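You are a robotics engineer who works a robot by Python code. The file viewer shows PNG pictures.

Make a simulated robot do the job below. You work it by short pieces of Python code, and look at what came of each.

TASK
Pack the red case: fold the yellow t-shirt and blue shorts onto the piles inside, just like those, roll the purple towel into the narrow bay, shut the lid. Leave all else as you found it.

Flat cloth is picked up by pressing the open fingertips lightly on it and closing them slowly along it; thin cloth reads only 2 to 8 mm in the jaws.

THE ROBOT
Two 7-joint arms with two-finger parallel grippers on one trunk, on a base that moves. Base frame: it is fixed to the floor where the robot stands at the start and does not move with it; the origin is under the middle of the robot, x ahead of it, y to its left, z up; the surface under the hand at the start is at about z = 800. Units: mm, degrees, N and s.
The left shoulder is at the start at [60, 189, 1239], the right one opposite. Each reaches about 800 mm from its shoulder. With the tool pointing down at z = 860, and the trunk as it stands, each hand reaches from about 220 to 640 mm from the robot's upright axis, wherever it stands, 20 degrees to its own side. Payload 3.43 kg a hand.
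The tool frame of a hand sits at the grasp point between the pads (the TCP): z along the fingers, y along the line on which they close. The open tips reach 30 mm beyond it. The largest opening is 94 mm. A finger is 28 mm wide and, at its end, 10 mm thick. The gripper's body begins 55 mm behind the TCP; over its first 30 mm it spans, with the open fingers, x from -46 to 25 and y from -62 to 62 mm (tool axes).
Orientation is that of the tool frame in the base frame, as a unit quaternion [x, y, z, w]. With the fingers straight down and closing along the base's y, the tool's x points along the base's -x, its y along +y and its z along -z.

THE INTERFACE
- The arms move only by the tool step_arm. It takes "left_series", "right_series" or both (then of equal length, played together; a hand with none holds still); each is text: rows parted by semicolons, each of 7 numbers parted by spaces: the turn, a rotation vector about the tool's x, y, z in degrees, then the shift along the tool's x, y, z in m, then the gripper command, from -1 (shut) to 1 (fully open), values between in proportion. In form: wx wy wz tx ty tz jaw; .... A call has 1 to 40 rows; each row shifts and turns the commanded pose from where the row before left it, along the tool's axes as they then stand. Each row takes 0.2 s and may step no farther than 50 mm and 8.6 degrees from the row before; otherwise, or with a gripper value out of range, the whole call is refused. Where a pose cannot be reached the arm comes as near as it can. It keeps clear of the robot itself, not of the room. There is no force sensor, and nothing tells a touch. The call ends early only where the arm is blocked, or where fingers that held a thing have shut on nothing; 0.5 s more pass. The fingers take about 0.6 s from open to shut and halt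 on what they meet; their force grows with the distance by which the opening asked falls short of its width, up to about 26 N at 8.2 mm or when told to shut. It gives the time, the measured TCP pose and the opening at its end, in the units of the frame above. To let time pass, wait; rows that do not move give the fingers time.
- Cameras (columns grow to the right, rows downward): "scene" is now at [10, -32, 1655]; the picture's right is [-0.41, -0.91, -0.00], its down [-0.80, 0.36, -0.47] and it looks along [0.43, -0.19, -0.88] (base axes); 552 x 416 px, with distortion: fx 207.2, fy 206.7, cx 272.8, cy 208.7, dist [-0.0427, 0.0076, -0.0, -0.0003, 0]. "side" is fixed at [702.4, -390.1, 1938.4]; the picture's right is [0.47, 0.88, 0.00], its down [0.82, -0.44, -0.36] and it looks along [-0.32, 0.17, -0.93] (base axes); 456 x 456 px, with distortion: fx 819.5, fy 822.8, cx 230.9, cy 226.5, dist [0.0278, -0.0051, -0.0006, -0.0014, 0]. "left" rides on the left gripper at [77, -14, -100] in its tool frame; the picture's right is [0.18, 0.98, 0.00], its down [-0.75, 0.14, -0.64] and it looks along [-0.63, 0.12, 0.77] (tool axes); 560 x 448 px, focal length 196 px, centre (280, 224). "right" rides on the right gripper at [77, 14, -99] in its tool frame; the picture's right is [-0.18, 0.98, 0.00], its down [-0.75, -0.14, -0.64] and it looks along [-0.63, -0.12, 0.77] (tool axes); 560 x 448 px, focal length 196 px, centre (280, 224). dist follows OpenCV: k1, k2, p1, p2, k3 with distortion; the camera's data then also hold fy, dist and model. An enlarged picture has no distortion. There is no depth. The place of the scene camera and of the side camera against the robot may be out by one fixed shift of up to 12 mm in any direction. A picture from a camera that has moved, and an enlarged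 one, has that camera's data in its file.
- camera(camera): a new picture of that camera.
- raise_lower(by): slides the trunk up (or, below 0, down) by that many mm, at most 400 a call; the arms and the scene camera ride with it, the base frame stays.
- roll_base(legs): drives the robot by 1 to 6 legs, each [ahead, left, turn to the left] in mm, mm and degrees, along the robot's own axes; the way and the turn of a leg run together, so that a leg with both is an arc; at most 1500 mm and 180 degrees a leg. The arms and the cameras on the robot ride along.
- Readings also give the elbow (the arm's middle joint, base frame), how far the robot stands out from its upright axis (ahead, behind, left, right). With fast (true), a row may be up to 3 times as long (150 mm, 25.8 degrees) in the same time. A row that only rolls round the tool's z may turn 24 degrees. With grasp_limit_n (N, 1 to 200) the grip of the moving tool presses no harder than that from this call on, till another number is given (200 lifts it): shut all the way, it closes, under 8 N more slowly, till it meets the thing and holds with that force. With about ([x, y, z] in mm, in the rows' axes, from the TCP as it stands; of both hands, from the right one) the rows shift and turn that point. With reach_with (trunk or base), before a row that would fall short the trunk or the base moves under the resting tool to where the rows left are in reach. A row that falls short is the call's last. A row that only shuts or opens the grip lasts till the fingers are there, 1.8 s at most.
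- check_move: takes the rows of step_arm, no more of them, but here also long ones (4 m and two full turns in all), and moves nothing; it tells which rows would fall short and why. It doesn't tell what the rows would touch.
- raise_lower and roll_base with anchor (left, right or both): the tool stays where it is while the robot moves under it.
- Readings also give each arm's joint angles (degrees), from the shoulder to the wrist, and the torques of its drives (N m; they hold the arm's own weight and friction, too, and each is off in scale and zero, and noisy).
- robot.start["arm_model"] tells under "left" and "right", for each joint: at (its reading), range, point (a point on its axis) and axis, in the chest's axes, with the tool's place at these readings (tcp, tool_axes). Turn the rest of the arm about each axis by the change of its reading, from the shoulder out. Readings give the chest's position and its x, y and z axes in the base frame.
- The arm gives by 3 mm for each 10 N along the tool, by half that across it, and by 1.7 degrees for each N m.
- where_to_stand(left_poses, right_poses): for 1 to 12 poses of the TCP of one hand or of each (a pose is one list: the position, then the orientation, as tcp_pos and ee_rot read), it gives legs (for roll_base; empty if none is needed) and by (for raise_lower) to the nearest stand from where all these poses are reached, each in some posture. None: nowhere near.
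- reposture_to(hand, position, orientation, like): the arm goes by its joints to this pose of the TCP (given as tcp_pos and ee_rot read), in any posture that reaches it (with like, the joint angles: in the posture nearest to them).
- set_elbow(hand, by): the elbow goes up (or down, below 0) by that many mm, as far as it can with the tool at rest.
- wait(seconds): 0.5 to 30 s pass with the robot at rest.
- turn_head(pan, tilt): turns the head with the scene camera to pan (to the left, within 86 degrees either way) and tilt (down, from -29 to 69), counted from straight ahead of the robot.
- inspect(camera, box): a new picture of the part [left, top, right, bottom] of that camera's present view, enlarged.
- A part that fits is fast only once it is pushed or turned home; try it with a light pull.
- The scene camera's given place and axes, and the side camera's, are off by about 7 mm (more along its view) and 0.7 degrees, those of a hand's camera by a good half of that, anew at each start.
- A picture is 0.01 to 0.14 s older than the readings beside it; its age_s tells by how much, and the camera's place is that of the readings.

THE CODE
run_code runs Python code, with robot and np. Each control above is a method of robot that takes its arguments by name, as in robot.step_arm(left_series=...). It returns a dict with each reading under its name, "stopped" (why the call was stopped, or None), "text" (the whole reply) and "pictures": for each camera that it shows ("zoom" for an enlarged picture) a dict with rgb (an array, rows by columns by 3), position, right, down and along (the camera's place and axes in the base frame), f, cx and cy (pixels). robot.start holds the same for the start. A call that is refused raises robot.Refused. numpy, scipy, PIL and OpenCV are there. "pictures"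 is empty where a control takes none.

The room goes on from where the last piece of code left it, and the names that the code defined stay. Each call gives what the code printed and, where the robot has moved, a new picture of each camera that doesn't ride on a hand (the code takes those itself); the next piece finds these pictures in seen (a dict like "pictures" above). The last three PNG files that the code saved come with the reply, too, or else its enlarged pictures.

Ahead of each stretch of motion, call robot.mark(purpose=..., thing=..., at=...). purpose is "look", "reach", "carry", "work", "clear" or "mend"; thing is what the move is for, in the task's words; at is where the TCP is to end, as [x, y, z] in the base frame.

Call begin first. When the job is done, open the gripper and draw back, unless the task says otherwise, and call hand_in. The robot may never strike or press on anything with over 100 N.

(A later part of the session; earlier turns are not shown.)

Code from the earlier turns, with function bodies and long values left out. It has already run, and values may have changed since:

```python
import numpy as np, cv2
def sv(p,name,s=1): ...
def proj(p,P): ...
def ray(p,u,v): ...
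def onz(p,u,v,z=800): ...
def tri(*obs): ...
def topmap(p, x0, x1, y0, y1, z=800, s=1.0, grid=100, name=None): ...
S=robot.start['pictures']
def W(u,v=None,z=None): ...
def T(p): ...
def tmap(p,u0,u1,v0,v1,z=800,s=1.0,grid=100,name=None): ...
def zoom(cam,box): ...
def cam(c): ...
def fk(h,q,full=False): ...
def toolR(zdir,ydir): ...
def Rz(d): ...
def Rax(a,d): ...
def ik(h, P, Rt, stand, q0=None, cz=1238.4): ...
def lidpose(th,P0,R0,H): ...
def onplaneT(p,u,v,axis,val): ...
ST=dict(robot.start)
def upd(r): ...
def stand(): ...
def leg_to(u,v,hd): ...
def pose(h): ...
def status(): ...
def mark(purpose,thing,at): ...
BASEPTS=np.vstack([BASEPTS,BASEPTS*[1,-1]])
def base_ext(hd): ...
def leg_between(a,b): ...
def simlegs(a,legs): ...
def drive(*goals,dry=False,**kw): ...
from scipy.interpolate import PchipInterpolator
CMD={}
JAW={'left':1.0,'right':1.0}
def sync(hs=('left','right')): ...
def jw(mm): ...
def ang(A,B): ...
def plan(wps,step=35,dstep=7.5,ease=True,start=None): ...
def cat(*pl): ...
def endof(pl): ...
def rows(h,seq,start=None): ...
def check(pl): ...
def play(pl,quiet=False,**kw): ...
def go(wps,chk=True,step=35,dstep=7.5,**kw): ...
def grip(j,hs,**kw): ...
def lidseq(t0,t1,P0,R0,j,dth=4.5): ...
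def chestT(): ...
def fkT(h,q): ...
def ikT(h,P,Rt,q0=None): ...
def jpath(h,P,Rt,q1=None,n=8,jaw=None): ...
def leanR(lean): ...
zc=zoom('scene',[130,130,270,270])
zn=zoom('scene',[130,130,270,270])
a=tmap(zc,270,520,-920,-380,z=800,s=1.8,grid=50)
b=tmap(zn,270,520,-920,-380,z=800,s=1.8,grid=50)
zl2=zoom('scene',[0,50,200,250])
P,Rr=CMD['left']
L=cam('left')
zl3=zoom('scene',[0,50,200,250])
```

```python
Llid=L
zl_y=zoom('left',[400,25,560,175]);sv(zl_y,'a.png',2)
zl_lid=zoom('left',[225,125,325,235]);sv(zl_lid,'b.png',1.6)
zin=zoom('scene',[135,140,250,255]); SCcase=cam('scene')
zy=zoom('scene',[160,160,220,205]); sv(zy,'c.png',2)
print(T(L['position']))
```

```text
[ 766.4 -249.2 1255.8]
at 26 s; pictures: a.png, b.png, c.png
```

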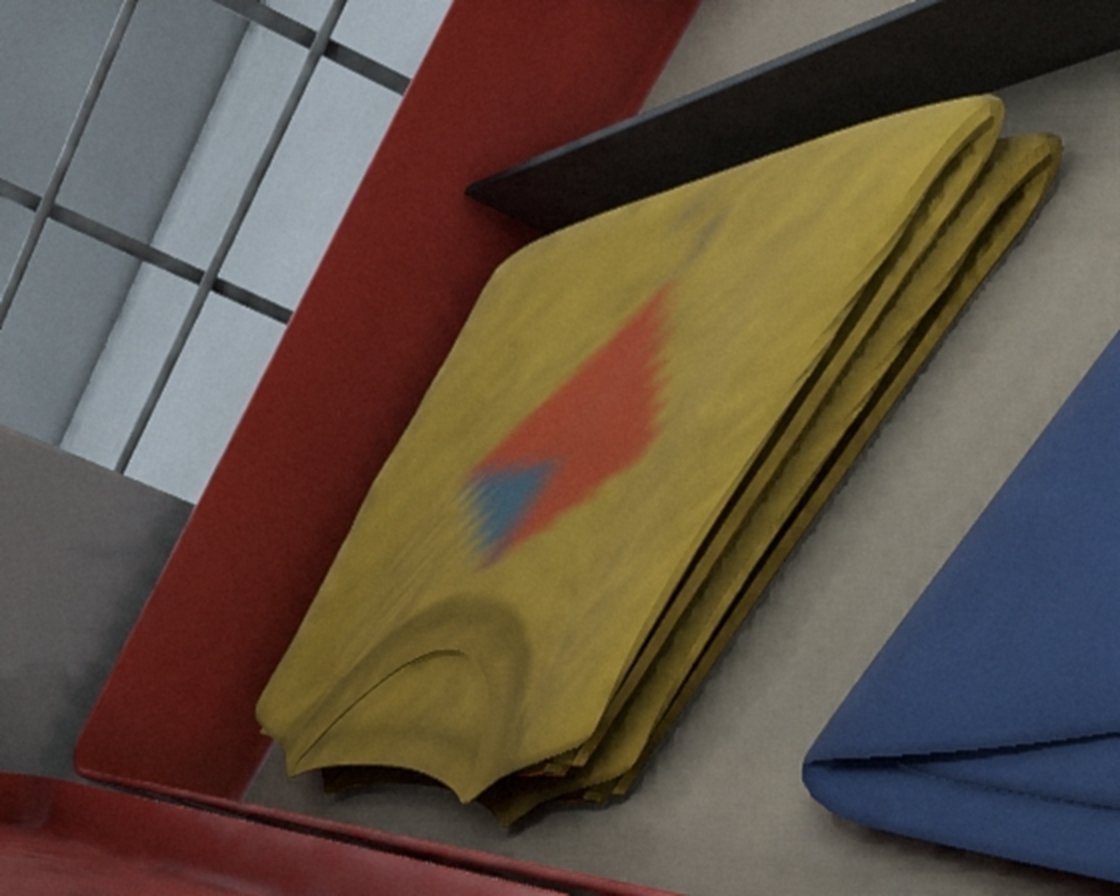

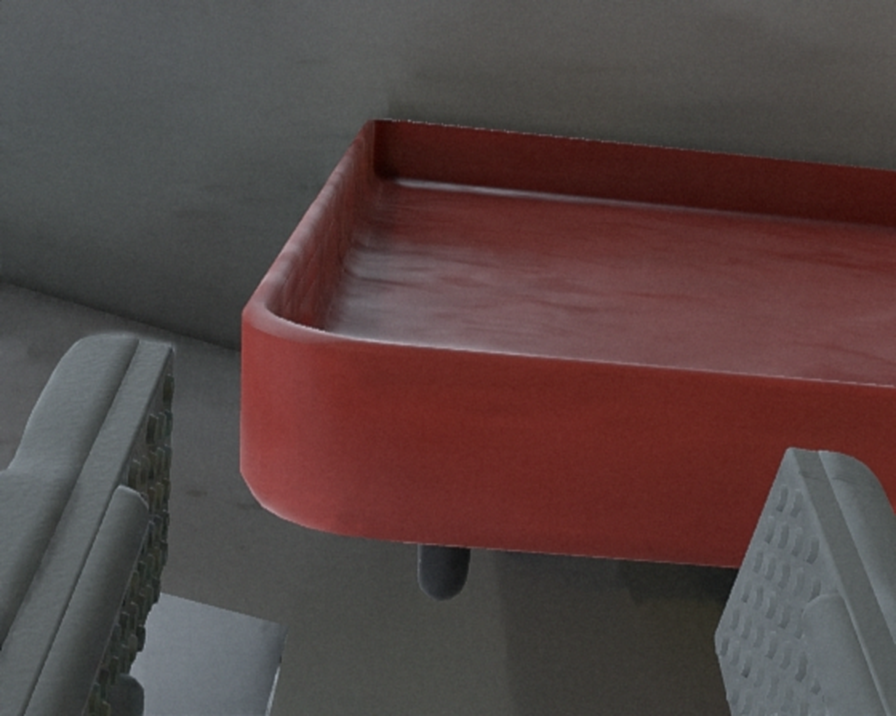

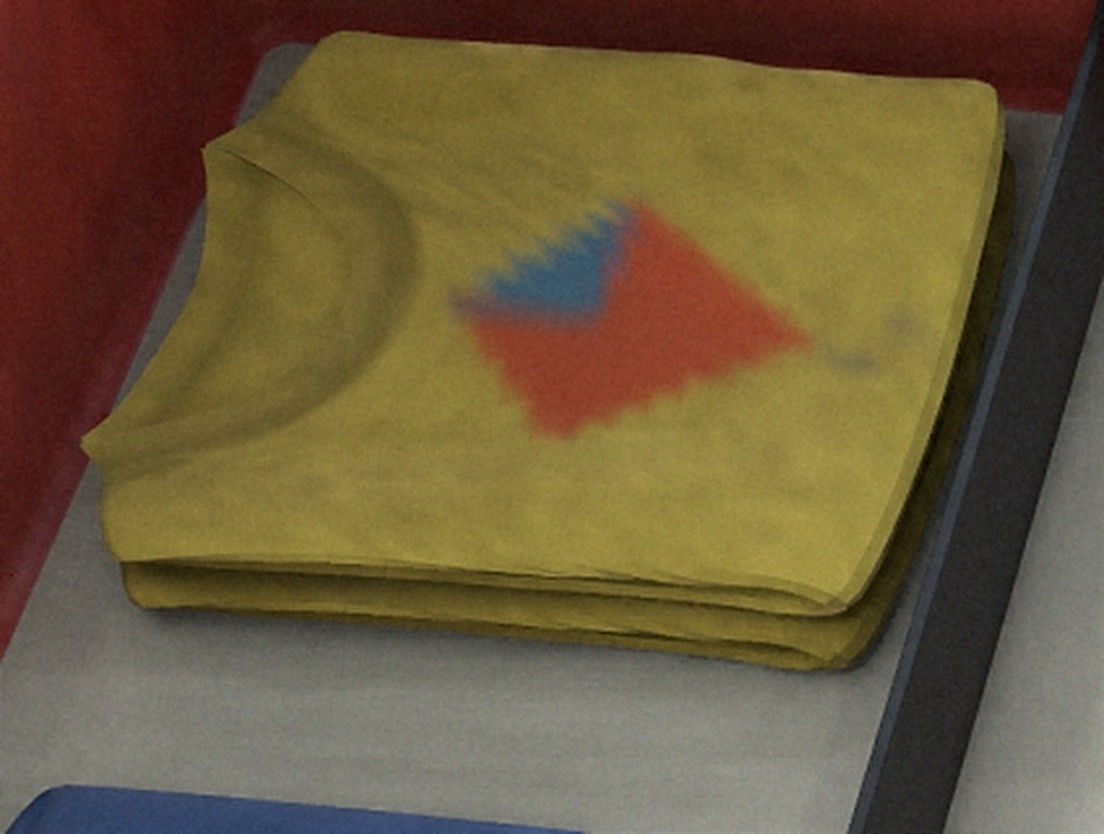

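```python
L0=S['left'];R0_=S['right'];SD0=S['side']
a=tmap(L0,300,920,-180,400,z=800,s=1.5,grid=50); sv(a,'a.png')
b=tmap(SD0,290,760,-420,300,z=800,s=1.5,grid=50); sv(b,'b.png')
AX=np.array([-0.125,0.992,0]);AX/=np.linalg.norm(AX)
def downR(yaw,tilt=0,tdir=0):
    """fingers down, closing along (table) v turned by yaw; tilt: tips lean toward direction tdir"""
    R_=toolR([0,0,-1],Rz(yaw)@[0,1,0])
    return Rax(Rz(tdir)@[0,-1,0],tilt)@R_ if tilt else R_
Rt=downR(7)
wp,q,e=jpath('left',np.array([780,-72,960.]),Rt,[68,50,10,85,0,30,0],n=10,jaw=jw(42));print(q,e)
for p,r,j in wp: print(p,'tip',p+30*r[:,2],'wrist',p-205*r[:,2],'cam',p+r@[77,-14,-100])
```

```text
[68.5 49.3 12.7 89.4 -0.2 28.6 -1.1] 0.0002763717204943726
[ 869.5 -360.2 1223.8] tip [ 871.  -390.2 1224.2] wrist [ 859.  -155.5 1221. ] cam [ 786.4 -264.3 1228.6]
[ 921.7 -337.7 1207.6] tip [ 931.8 -365.9 1206.6] wrist [ 852.2 -144.9 1213.8] cam [ 814.6 -269.7 1201.5]
[ 964.6 -299.5 1184.1] tip [ 982.1 -323.6 1180.8] wrist [ 844.9 -134.6 1206.9] cam [ 844.2 -261.  1172.5]
[ 992.2 -250.2 1153.1] tip [1014.9 -268.5 1146.2] wrist [ 837.1 -124.6 1200.1] cam [ 866.4 -238.  1141.4]
[1000.1 -196.1 1115.5] tip [1025.2 -207.9 1104.1] wrist [ 828.8 -114.9 1193.6] cam [ 873.6 -205.  1109.7]
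[ 986.6 -144.4 1074.4] tip [1011.  -150.  1057.9] wrist [ 820.  -105.6 1187.3] cam [ 862.2 -168.9 1080.8]
[ 952.9 -102.  1033.8] tip [ 973.7 -102.7 1012.2] wrist [ 810.7  -96.6 1181.3] cam [ 833.4 -136.9 1058.8]
[902.9 -74.2 998.3] tip [917.8 -72.2 972.4] wrist [ 801.   -88.  1175.6] cam [ 792.7 -113.6 1047.4]
[842.8 -64.2 972.5] tip [850.4 -61.9 943.6] wrist [ 790.8  -79.9 1170.2] cam [ 747.6 -100.3 1048.2]
[780. -72. 960.] tip [780. -72. 930.] wrist [ 780.  -72. 1165.] cam [ 705.3  -95.3 1060. ]
at 26 s; pictures: a.png, b.png
```

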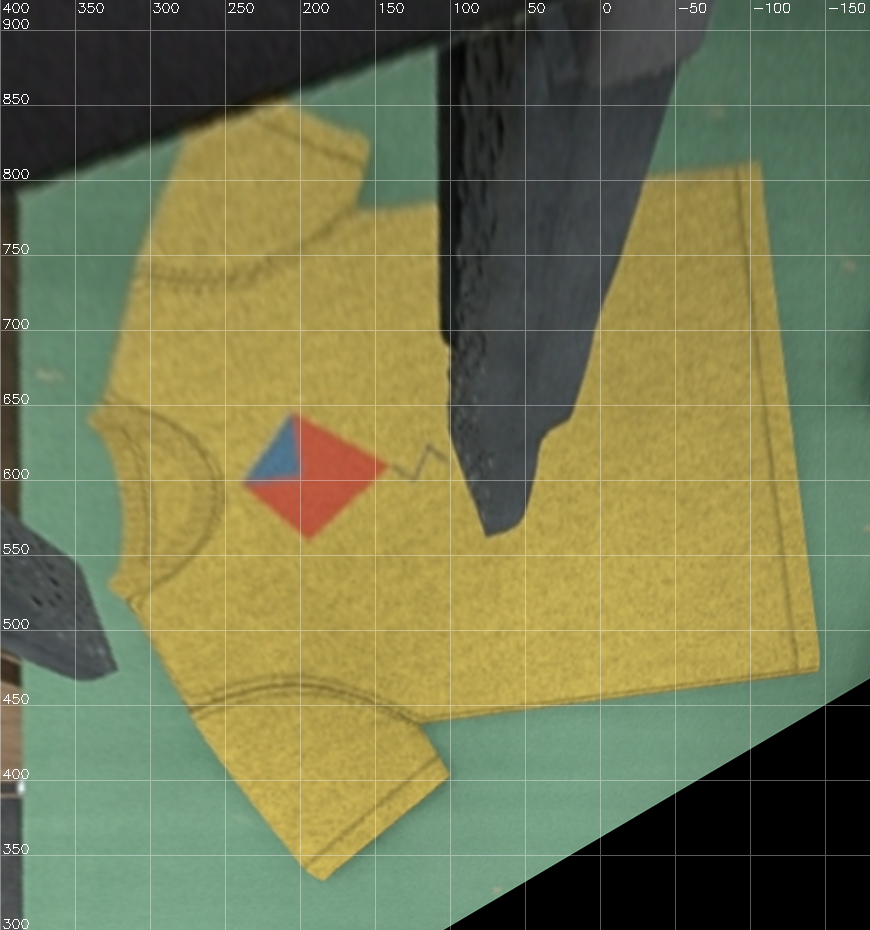

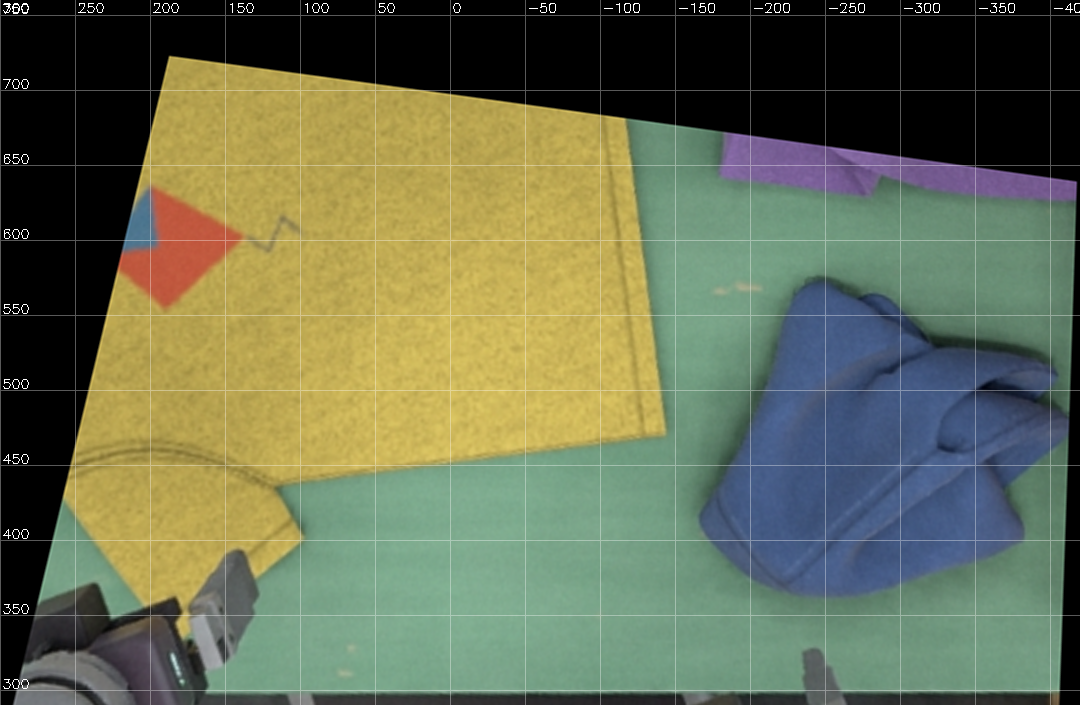

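```python
def qpath(h,qs,P,Rt,n=14,jaw=None):
    q0=np.array(ST[h+'_joint angles']);q,e=ikT(h,P,Rt,qs[-1])
    Q=np.array([q0]+list(qs[:-1])+[q],float);d=np.r_[0,np.cumsum(np.abs(np.diff(Q,axis=0)).max(1))];F=PchipInterpolator(d/d[-1],Q)
    p0,r0=fkT(h,q0);p1,r1=fkT(h,q);out=[]
    for s in np.linspace(0,1,n+1)[1:]:
        p,r=fkT(h,F(s));p=p+(CMD[h][0]-p0)*(1-s)+(P-p1)*s
        out.append((p,r if s<1 else Rt,None if jaw is None else JAW[h]+(jaw-JAW[h])*s))
    return out
wp=qpath('left',[[65,32,15,105,-60,-60,90],[68,35,18,103,-3,-14,5],[68,50,10,85,0,30,0]],np.array([780,-72,960.]),downR(7),jaw=jw(42))
for p,r,j in wp: print(p,'tip',p+30*r[:,2],'wrist',p-205*r[:,2])
pl=plan({'left':wp},step=45,dstep=8.3);check(pl)
```

```text
[ 831.7 -349.8 1237.1] tip [ 832.2 -379.8 1237.9] wrist [ 827.9 -144.9 1231.6]
[ 841.8 -325.3 1228.8] tip [ 849.8 -354.2 1228. ] wrist [ 787.  -127.9 1234.1]
[ 848.7 -294.6 1211.7] tip [ 863.  -320.7 1208.3] wrist [ 751.  -115.9 1235. ]
[ 860.  -260.5 1190.4] tip [ 879.1 -282.8 1184.1] wrist [ 729.9 -108.1 1233.5]
[ 880.1 -224.6 1170. ] tip [ 902.7 -242.4 1161.4] wrist [ 726.2 -102.9 1229.3]
[ 894.9 -185.5 1151.8] tip [ 919.9 -198.3 1141.1] wrist [ 724.4  -98.4 1224.8]
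[ 900.9 -146.9 1132.7] tip [ 927.  -154.6 1119.9] wrist [ 723.1  -94.5 1220.2]
[ 897.6 -113.1 1111.3] tip [ 923.3 -116.4 1096. ] wrist [ 722.6  -91.2 1215.6]
[ 886.1  -88.1 1087.2] tip [ 910.1  -88.1 1069.1] wrist [ 722.7  -88.3 1210.9]
[ 868.   -74.  1061.4] tip [ 889.1  -72.2 1040.2] wrist [ 723.5  -85.9 1206.4]
[ 844.1  -69.8 1035.1] tip [ 861.5  -67.7 1010.7] wrist [ 725.6  -83.7 1201.7]
[ 822.7  -68.8 1006.9] tip [835.2 -67.1 979.7] wrist [ 737.8  -80.4 1193.1]
[802.9 -69.6 980.2] tip [809.4 -68.6 951. ] wrist [ 758.2  -76.1 1180.2]
[780. -72. 960.] tip [780. -72. 930.] wrist [ 780.  -72. 1165.]
24 rows: every row is in reach
at 26 s; pictures: scene, side
```

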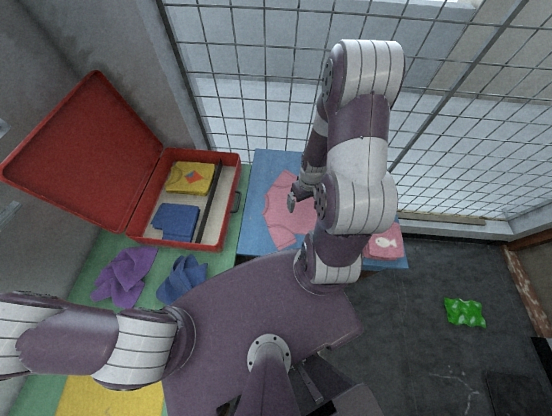

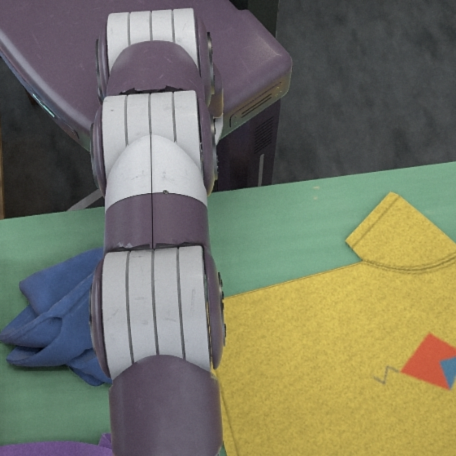

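```python
wp=qpath('left',[[65,22,20,122,-60,-55,90],[68,30,22,114,-3,-16,5],[68,50,10,85,0,30,0]],np.array([780,-72,960.]),downR(7),jaw=jw(42))
tips=np.array([p+30*r[:,2] for p,r,j in wp]);print(tips[:,0].max(),tips[:,1].min())
pl=plan({'left':wp},step=45,dstep=8.3)
if tips[:,0].max()<875 and check(pl):
    mark('reach','yellow t-shirt',[780,-72,960]); play(pl)
    L=cam('left');sv(L,'a.png',1.6); drive((145,-120,-48),(150,-40,-30),dry=True)
    zin2=zoom('scene',[140,190,215,255]);sv(zin2,'b.png',1.5)
```

```text
822.8967940780587 -379.1903674758655
22 rows: every row is in reach
left at [780.2 -71.1 958.8] err [ 0.2  0.9 -1.2] ang 0.2 w 43.9 q [69.1, 52.0, 8.3, 91.6, -0.1, 28.0, -1.5] t 31.8
('umax 422 vmin -446 vmax 223', array([150., -40.]), -30.000000000000043)
at 32 s; pictures: scene, side, a.png, b.png
```

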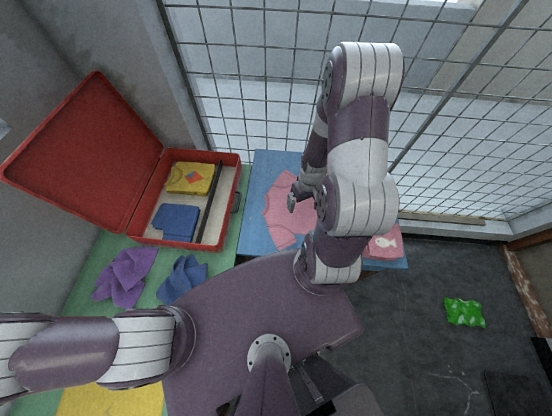

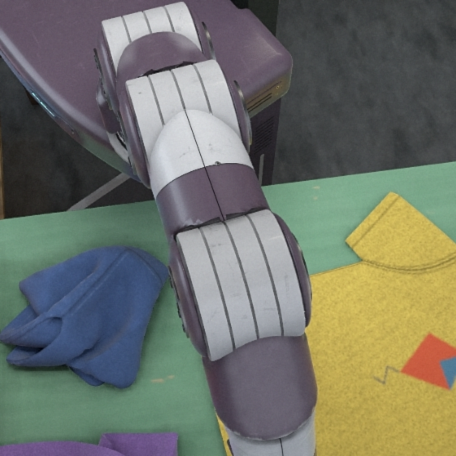

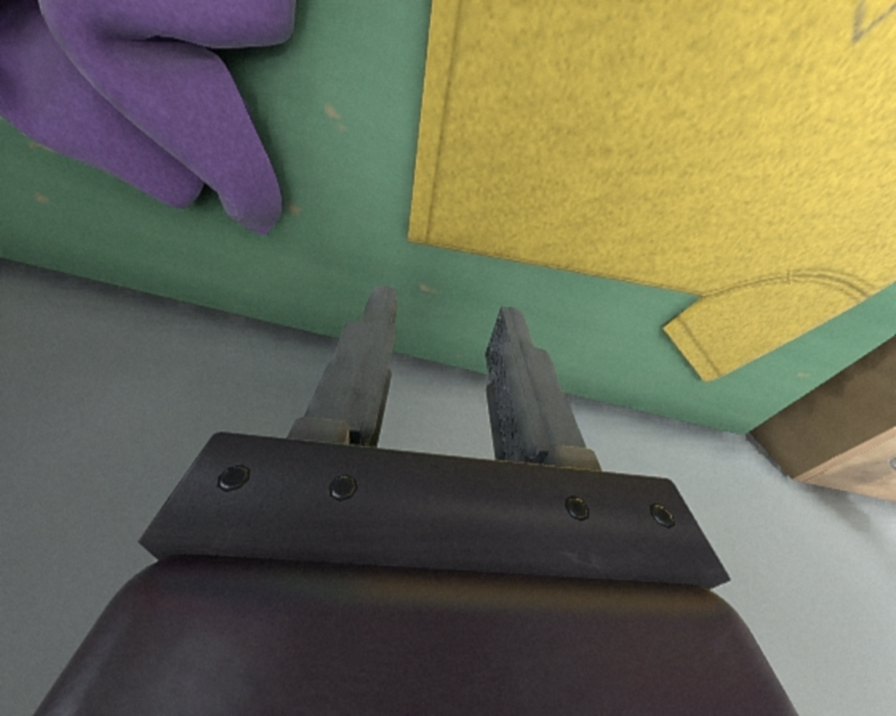

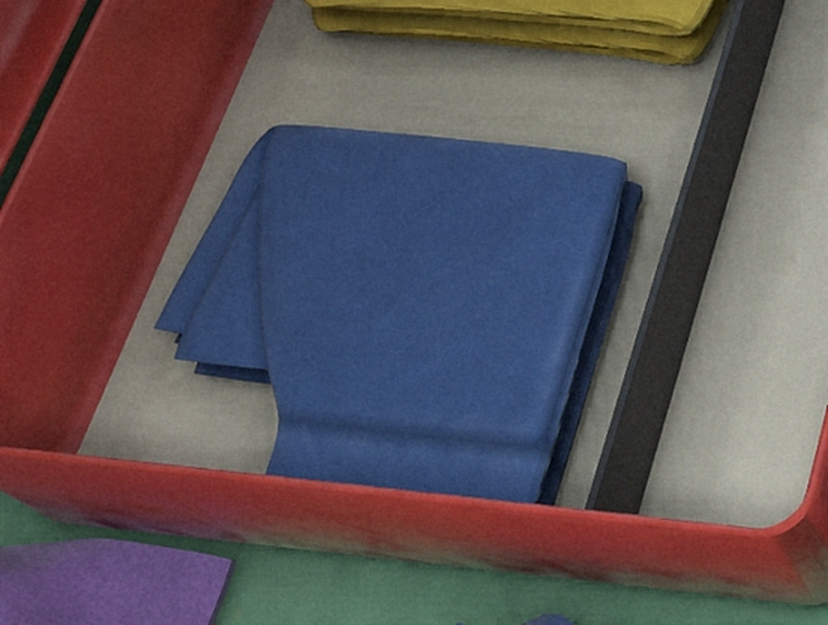

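```python
L1=L
mark('reach','yellow t-shirt',[780,-72,960])
r=drive((145,-120,-48),(150,-40,-30),anchor='left'); sync()
L=cam('left');R=cam('right');sv(R,'a.png',1.6)
print('far corner',T(onz(L1,409/1.6,240/1.6,802)),'chip',T(onz(L1,427/1.6,289/1.6,800)))
print(T(tri((L1,409/1.6,240/1.6),(L0,52.5,28.5))[0]))
b=tmap(L,600,950,-300,250,z=802,s=1.8,grid=50); sv(b,'b.png')
```

```text
('umax 422 vmin -446 vmax 223', array([150., -40.]), -30.000000000000043)
t 37.0 stand [150.  -35.9 -30.4] chest z 1240.5
left [780.1 -71.2 959.4] z [0.0, 0.0, -1.0] y [-0.13, 0.99, 0.0] w 43.9 q [11.6, 63.3, 3.6, 70.7, 0.0, 42.1, 25.8]
right [ 258.4 -438.  1030.3] z [0.0, -0.0, -1.0] y [0.5, 0.87, 0.0] w 94.1 q [23.1, 11.8, 29.2, 127.0, 0.3, 11.8, -23.9]
far corner [800.2 -97.8 802. ] chip [838.9 -72.2 800. ]
[588.2 -89.  936.7]
at 37 s; pictures: scene, side, a.png, b.png
```

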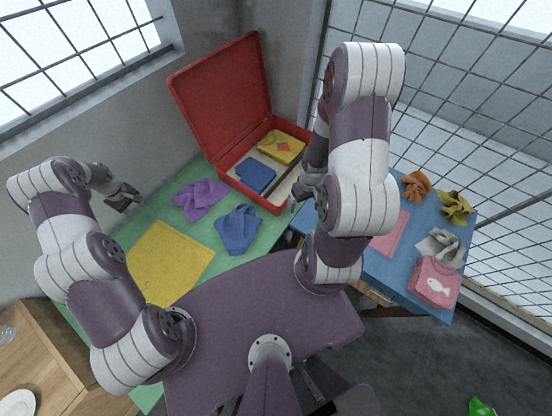

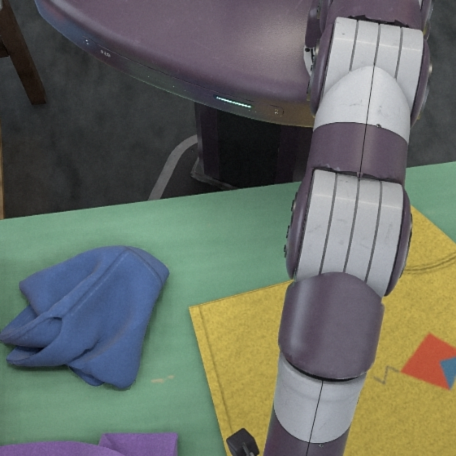

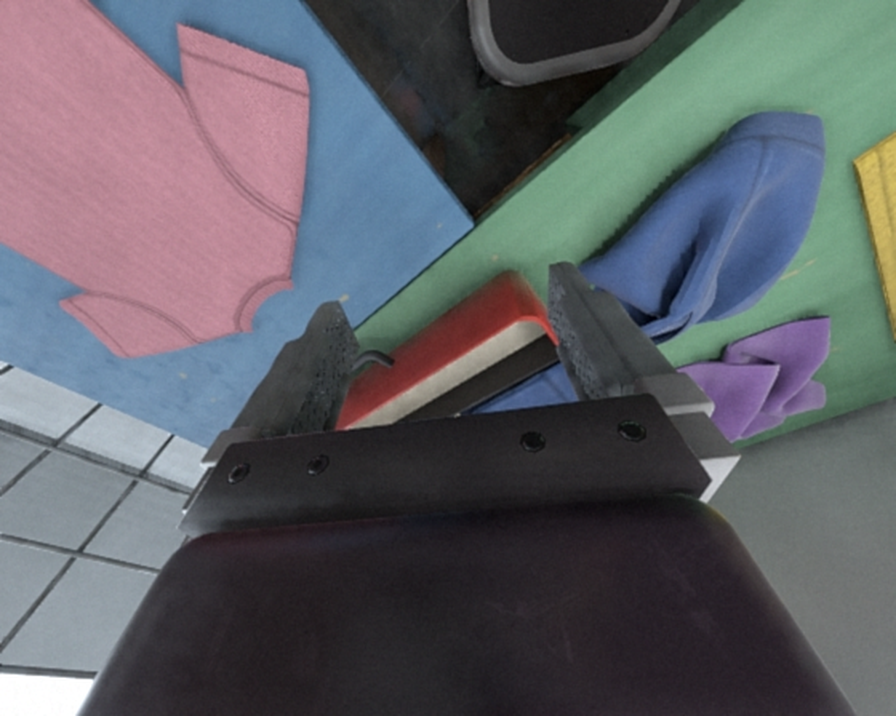

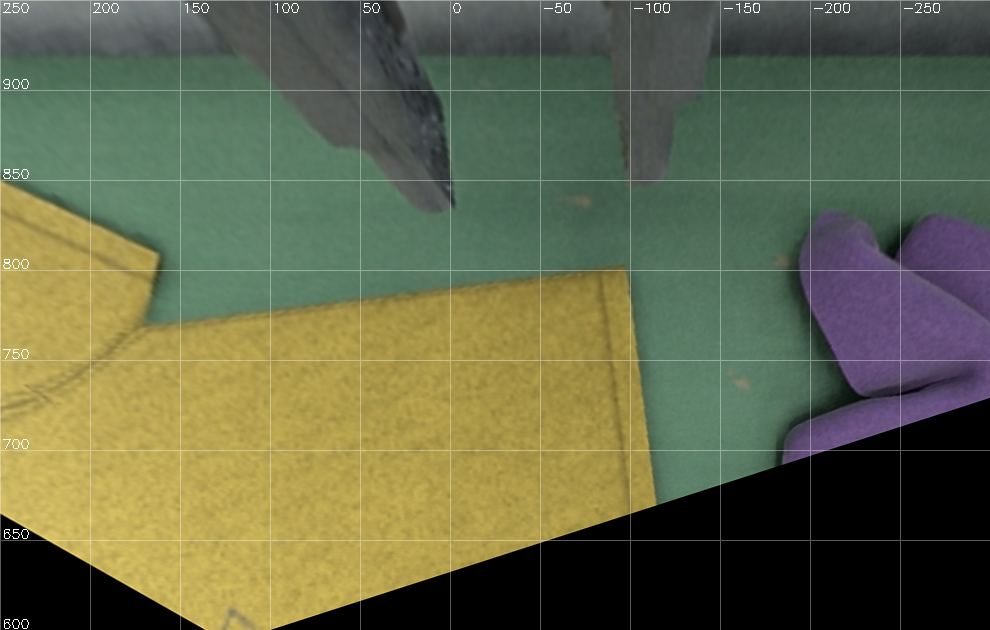

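```python
RS=downR(7.2)
mark('reach','yellow t-shirt',[784,-69,865])
go({'left':[([782,-70,935],RS,jw(40)),([784,-69,865],RS,jw(40))],'right':[([445,-165,960],downR(2),jw(45)),([479,-110,865],RS,jw(40))]},step=45)
L=cam('left');R=cam('right');sv(np.hstack([L['rgb'],R['rgb']]),'a.png',1.5)
a=tmap(L,720,860,-160,0,z=806,s=4,grid=20);b=tmap(R,410,550,-200,-40,z=806,s=4,grid=20);sv(np.hstack([a,b]),'b.png')
print(ST['left_joint torques'],ST['right_joint torques'])
```

```text
12 rows: every row is in reach
left at [784.6 -68.3 864.1] err [ 0.6  0.7 -0.9] ang 0.1 w 40.9 q [11.9, 77.8, 4.4, 59.5, -0.1, 38.1, 25.5] t 40.4
right at [ 479.4 -109.3  865. ] err [0.4 0.7 0. ] ang 0.3 w 40.6 q [-48.8, 53.9, 27.2, 84.6, -1.0, 14.0, 12.3] t 40.4
[-0.32, -16.82, -10.78, -3.49, -0.02, 0.01, -0.11] [0.53, -14.56, -7.95, -2.04, -0.02, -0.14, -0.05]
at 40 s; pictures: scene, side, a.png, b.png
```

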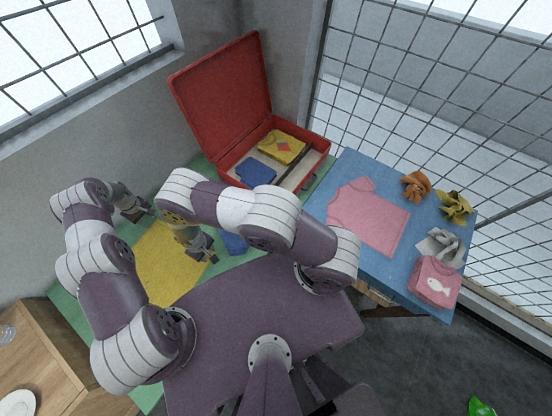

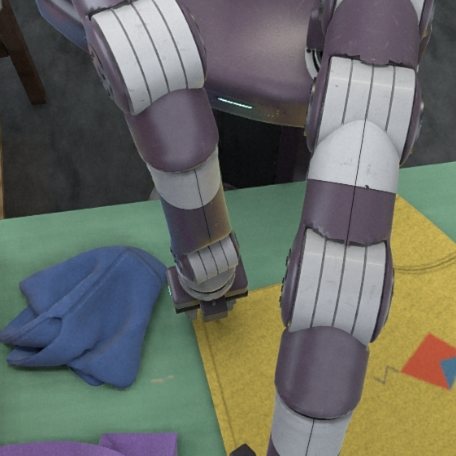

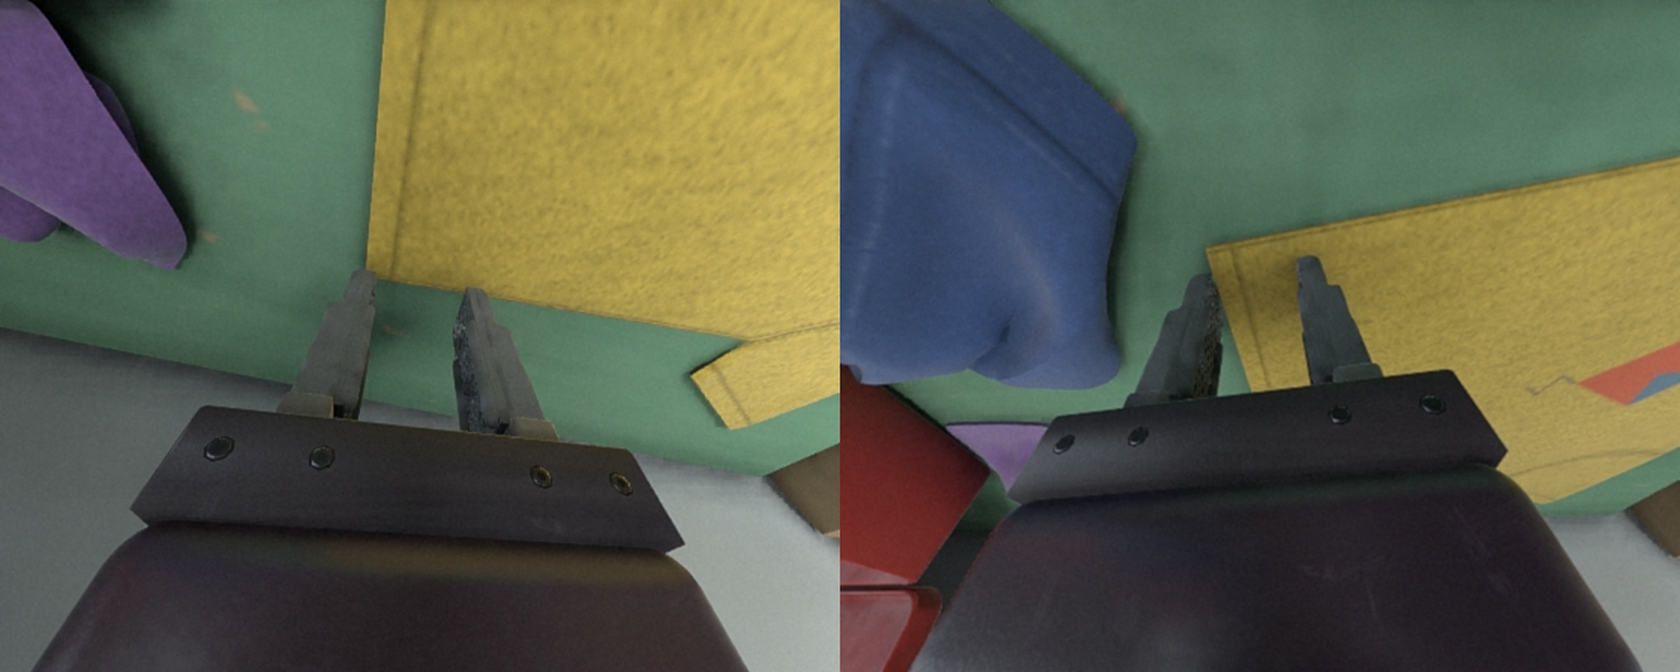

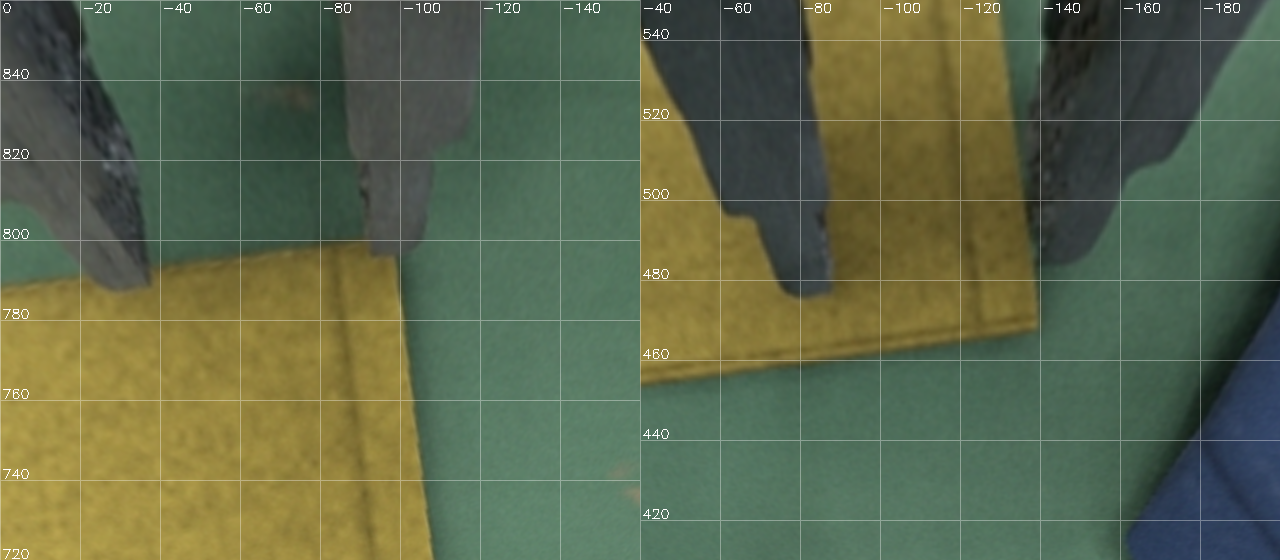

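```python
def fz(h,t0):
    q=ST[h+'_joint angles'];J=[]
    for i in (1,2,3):
        d=np.zeros(7);d[i]=0.5;J.append((fk(h,q+d)[0][2]-fk(h,q-d)[0][2])/1000/np.radians(1))
    J=np.array(J);dt=(np.array(ST[h+'_joint torques'])-t0)[1:4]
    return float(-(J@dt)/(J@J))
def tq(h): return np.array(ST[h+'_joint torques'])
def touch(hs,F=4,dz=2.5,nmax=6,t0=None):
    t0=t0 or {h:tq(h) for h in hs};act=list(hs)
    for i in range(nmax):
        play({h:[(CMD[h][0]-[0,0,dz],CMD[h][1],JAW[h])] for h in act},quiet=True)
        print({h:(round(CMD[h][0][2],1),round(pose(h)[0][2],1),round(fz(h,t0[h]),1)) for h in hs})
        act=[h for h in act if fz(h,t0[h])<F]
        if not act: break
    return t0
mark('reach','yellow t-shirt',[784,-70,833])
go({'left':[([783.5,-70,840],RS,jw(40))],'right':[([476,-109,840],RS,jw(40))]},step=15,chk=False)
print(tq('left'),tq('right'))
t0=touch(['left','right'],nmax=5)
```

```text
left at [784.2 -69.3 839.5] err [ 0.7  0.7 -0.5] ang 0.1 w 40.9 q [11.8, 82.4, 3.9, 55.5, -0.1, 38.1, 25.7] t 41.5
right at [ 476.  -107.7  840.5] err [0.  1.3 0.5] ang 0.1 w 40.6 q [-49.2, 58.0, 27.5, 81.7, -1.1, 12.6, 12.8] t 41.5
[ -0.6 -17.5 -10.1  -3.9  -0.1   0.1  -0.1] [  0.6 -14.9  -7.8  -1.7   0.   -0.2  -0.1]
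{'left': (np.float64(837.5), np.float64(837.6), 1.1), 'right': (np.float64(837.5), np.float64(837.3), 0.4)}
{'left': (np.float64(835.0), np.float64(835.2), 1.1), 'right': (np.float64(835.0), np.float64(836.1), 1.1)}
{'left': (np.float64(832.5), np.float64(833.4), 1.4), 'right': (np.float64(832.5), np.float64(835.1), 4.4)}
{'left': (np.float64(830.0), np.float64(832.0), 3.4), 'right': (np.float64(832.5), np.float64(835.1), 4.9)}
{'left': (np.float64(827.5), np.float64(831.7), 8.3), 'right': (np.float64(832.5), np.float64(835.1), 5.6)}
at 46 s; pictures: scene, side
```

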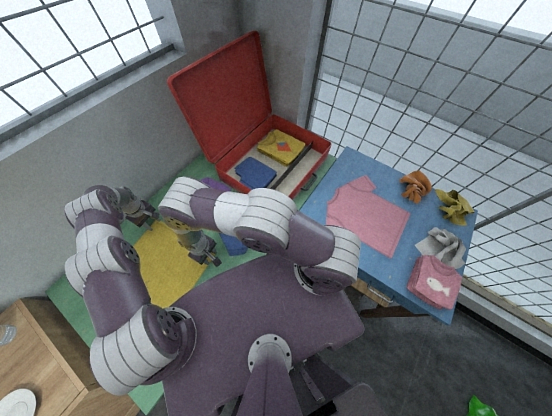

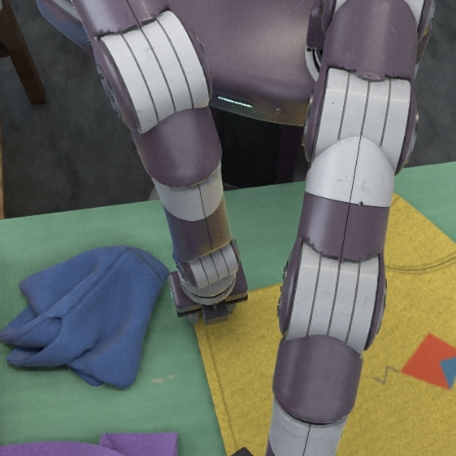

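```python
def pinch(hs,shift=None,per=6,lift=0):
    # close slowly; shift: {hand: vector moved while closing}
    w0=max((JAW[h]+1)*47 for h in hs);n=max(1,int(np.ceil((w0-13)/per)));pl={}
    for h in hs:
        w=(JAW[h]+1)*47;s=np.zeros(3) if not shift or h not in shift else np.array(shift[h],float)
        ws=np.linspace(w,13,n+1)[1:]
        pl[h]=[(CMD[h][0]+s*(w-x)/(w-4),CMD[h][1],jw(x)) for x in ws]+[(CMD[h][0]+s+[0,0,lift],CMD[h][1],-1)]*2
    return play(pl)
pinch(['left','right'],shift={'left':[0,0,1.5]})
def handpics(box=[170,100,390,290],name='a.png',s=1.4):
    global ZL,ZR
    ZL=zoom('left',box);ZR=zoom('right',box);sv(np.hstack([ZL['rgb'],ZR['rgb']]),name,s)
handpics()
```

```text
left at [784.4 -69.8 832.1] err [0.9 0.2 3.1] ang 0.2 w 5.0 q [11.8, 84.2, 3.6, 53.7, 0.2, 38.3, 25.4] t 53.9
right at [ 476.2 -107.8  835.1] err [0.2 1.2 2.6] ang 0.3 w 4.3 q [-49.1, 59.1, 27.4, 80.8, -1.1, 12.5, 12.9] t 53.9
at 54 s; pictures: scene, side, a.png
```

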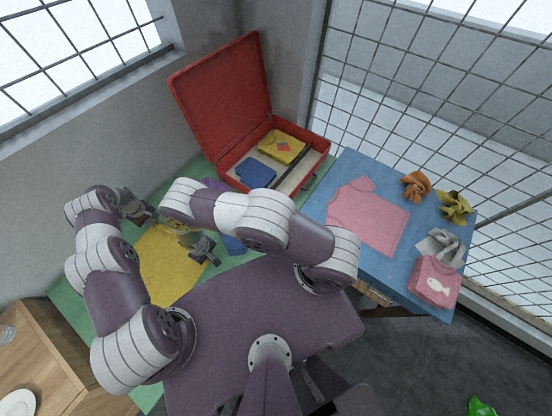

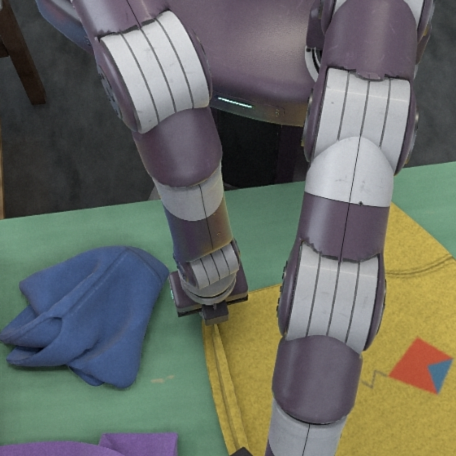

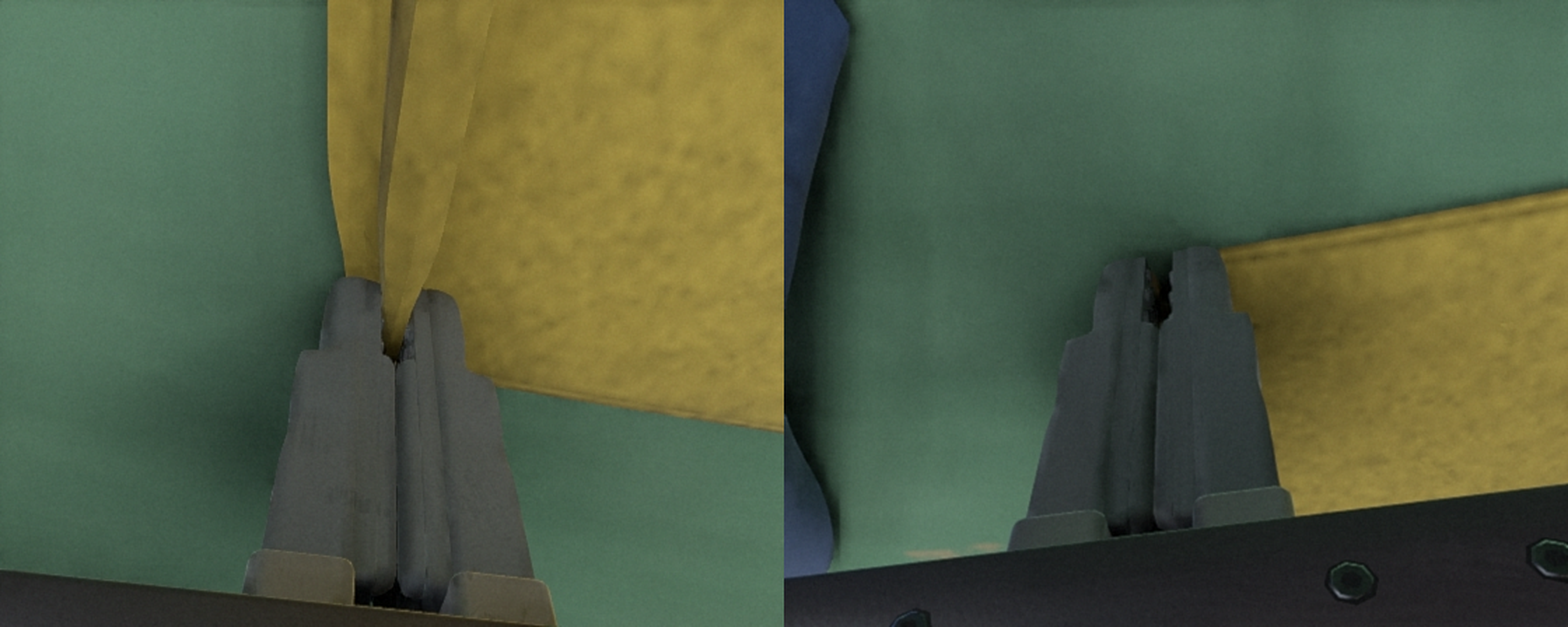

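```python
def pair(c,psi,half,tilt=0,tdir=None,yaw=None):
    d=Rz(psi)@[1,0,0];Rr=downR(psi if yaw is None else yaw,tilt,psi-90 if tdir is None else tdir);c=np.array(c,float)
    return (c+half*d,Rr),(c-half*d,Rr)
def two(lst): return {'left':[a for a,b in lst],'right':[b for a,b in lst]}
w=two([pair([628,-78,900],7.2,154),pair([630,-20,1080],28,153,15),pair([650,50,1230],68,153,35),pair([660,70,1280],90,153,42)])
pl=plan(w,step=30,dstep=6)
if check(pl):
    mark('work','yellow t-shirt',[660,223,1280])
    play({h:s[:9] for h,s in pl.items()})
    if min(ST['left_gripper_width'],ST['right_gripper_width'])>1.5: play({h:s[9:] for h,s in pl.items()})
    z=zoom('scene',[60,60,330,330]);sv(z,'a.png',1.8)
```

```text
23 rows: every row is in reach
left at [ 769.7   28.2 1047.8] err [0.2 1.4 0. ] ang 0.1 w 4.3 q [26.9, 41.5, 9.8, 87.9, 18.2, 36.1, 12.7] t 56.8
right at [ 488.2  -90.9 1048.3] err [-0.6  1.2  0.7] ang 0.3 w 4.3 q [-56.8, 29.6, 21.0, 94.9, -20.7, 36.6, 19.7] t 56.8
left at [ 659.9  225.2 1280.1] err [-0.1  2.2  0.1] ang 0.1 w 3.3 q [60.4, -7.6, 9.0, 122.6, 48.8, 26.6, 20.9] t 60.4
right at [ 659.4  -81.1 1281.2] err [-0.6  1.9  1.2] ang 0.3 w 4.3 q [-50.4, 25.3, 5.0, 81.8, -27.6, 30.6, -50.6] t 60.4
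at 61 s; pictures: scene, side, a.png
```

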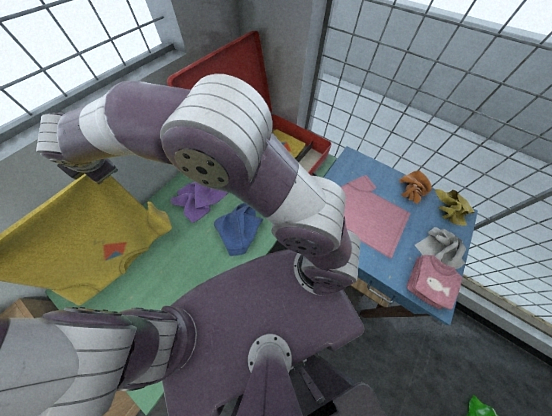

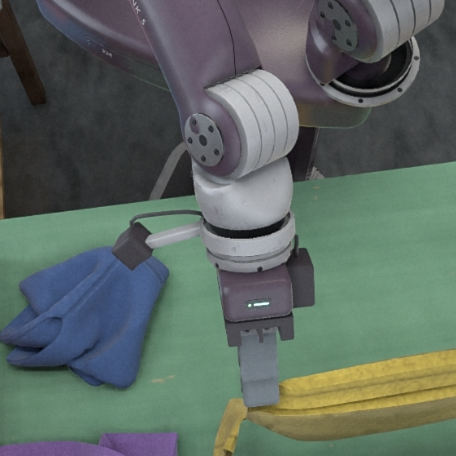

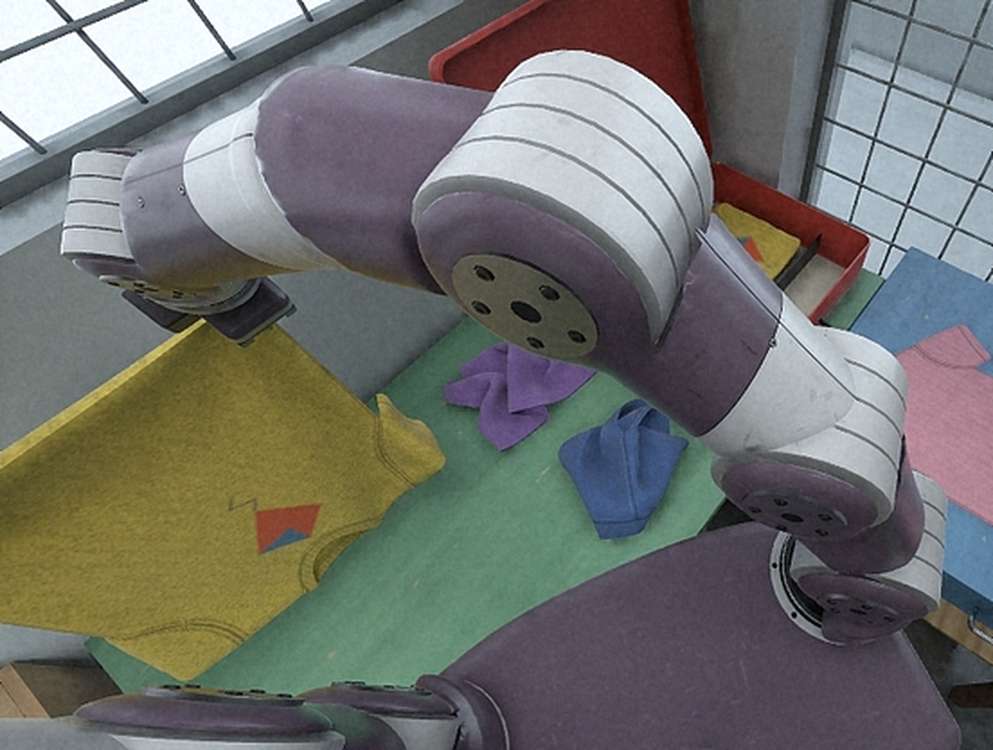

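```python
from matplotlib.path import Path as _P
```

```text
Traceback (most recent call last):
  File "code40", line 2, in <module>
    from matplotlib.path import Path as _P
ModuleNotFoundError: No module named 'matplotlib'
at 61 s; pictures: none, as the robot has not moved
```

```python
HULL=cv2.convexHull(BASEPTS.astype(np.float32))
OBST={'left leg':[(298,280),(340,280),(298,325),(430,280)],'blue leg':[(248,-463),(288,-463)]}
def clearance(goals):
    a=stand();legs=[]
    for g in goals: legs.append(leg_between(a,g));a=g
    p=np.array(stand()[:2]);h=stand()[2];best={k:1e9 for k in OBST}
    for l in legs:
        for i in range(50):
            p=p+Rz(h+l[2]/100)[:2,:2]@np.array(l[:2])/50;h+=l[2]/50
            for k,pts in OBST.items():
                for o in pts:
                    lo=Rz(-h)[:2,:2]@(np.array(o)-p);best[k]=min(best[k],-cv2.pointPolygonTest(HULL,(float(lo[0]),float(lo[1])),True))
    return {k:round(v) for k,v in best.items()}
c=clearance([(55,125,0)]);print(c); drive((55,125,0),dry=True)
if c['left leg']>25:
    mark('work','yellow t-shirt',[660,223,1280])
    drive((55,125,0),anchor='both');sync()
    upd(robot.turn_head(pan=0,tilt=60))
    z=zoom('scene',[140,60,410,330]);sv(z,'a.png',1.8)
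```

```text
{'left leg': 15, 'blue leg': 178}
('umax 418 vmin -290 vmax 332', array([ 55., 125.]), 1.887379141862766e-14)
at 61 s; pictures: none, as the robot has not moved
```

```python
OBST['left leg']=[(325,280),(370,280),(325,325),(430,280)]
mark('work','yellow t-shirt',[660,223,1280])
drive((55,125,0),anchor='both');sync()
upd(robot.turn_head(pan=0,tilt=60))
z=zoom('scene',[140,60,410,330]);sv(z,'a.png',1.8)
```

```text
('umax 418 vmin -290 vmax 332', array([ 55., 125.]), 1.887379141862766e-14)
t 65.6 stand [ 51.7 120.5   0.6] chest z 1240.6
left [ 660.   227.4 1279.6] z [0.67, 0.01, -0.74] y [-0.74, -0.0, -0.67] w 3.3 q [-12.1, 23.9, -0.9, 92.7, -20.2, 24.0, 117.3]
right [ 660.3  -78.4 1280.1] z [0.67, 0.01, -0.74] y [-0.74, -0.01, -0.67] w 4.3 q [2.1, 18.0, 7.0, 91.1, 3.6, 22.0, -94.8]
at 67 s; pictures: scene, side, a.png
```

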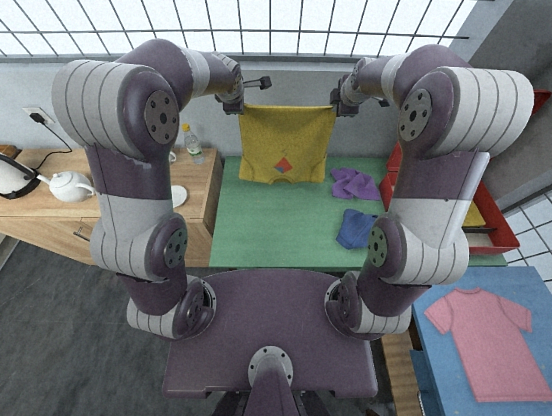

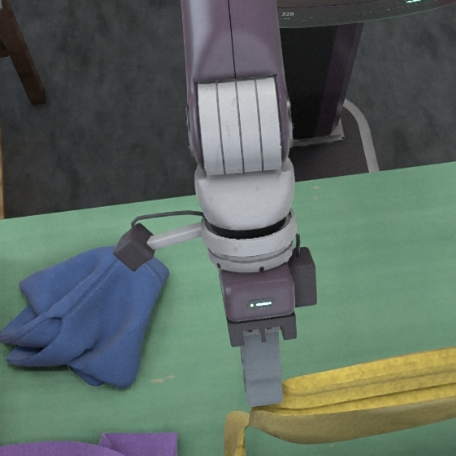

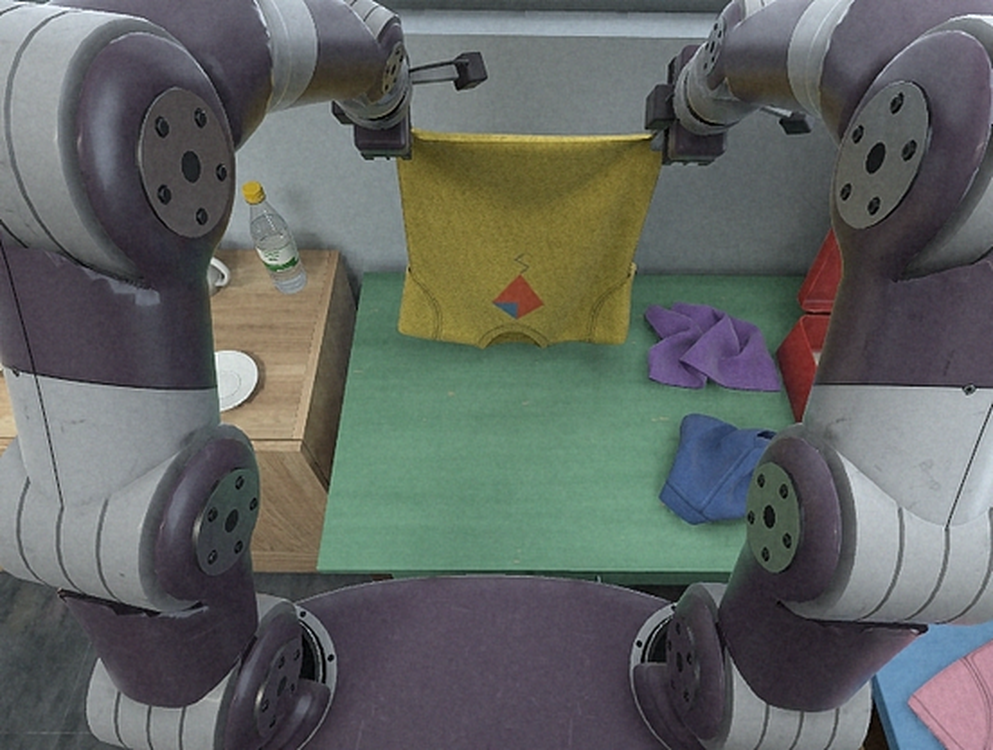

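```python
for a,b in [(485,347),(547,347),(400,334),(627,342),(412,133),(650,136)]: print(onplaneT(z,a/1.8,b/1.8,0,688))
def tipsw(u,vc,zt,tilt,half=153):
    Rr=downR(90,tilt,0);c=np.array([u,vc,zt],float)-30*Rr[:,2]
    return (c+[0,half,0],Rr),(c-[0,half,0],Rr)
VC=122
w=two([tipsw(790,VC-10,1265,52),tipsw(828,VC,1250,56)])
p1=plan(w,step=30)
w=two([tipsw(815,VC,1222,54),tipsw(700,VC,1115,42),tipsw(540,VC,965,30),tipsw(420,VC,850,22),tipsw(372,VC,818,20)])
p2=plan(w,step=24,start=endof(p1))
check(cat(p1,p2))
```

```text
[688.  134.7 840.4]
[688.   21.3 841.6]
[688.  285.3 876.9]
[ 688.  -121.2  858.1]
[ 688.   217.5 1257.4]
[ 688.   -63.8 1255.1]
34 rows: left hand would fall short: row 26, 27, 28, 29, 30, 31, 32, 33 (row 26: joint 3, 7 at its end (1 is at the shoulder); short by 14.0 mm and 0.0 degrees; another posture of the arm reaches the last pose; with reach_with the robot looks for a place from which the rows are in reach)
right hand would fall short: row 32 (row 32: joint 3, 5 at its end (1 is at the shoulder); short by 13.0 mm and 1.0 degrees; another posture of the arm reaches the last pose; with reach_with the robot looks for a place from which the rows are in reach)
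at 67 s; pictures: scene, side
```

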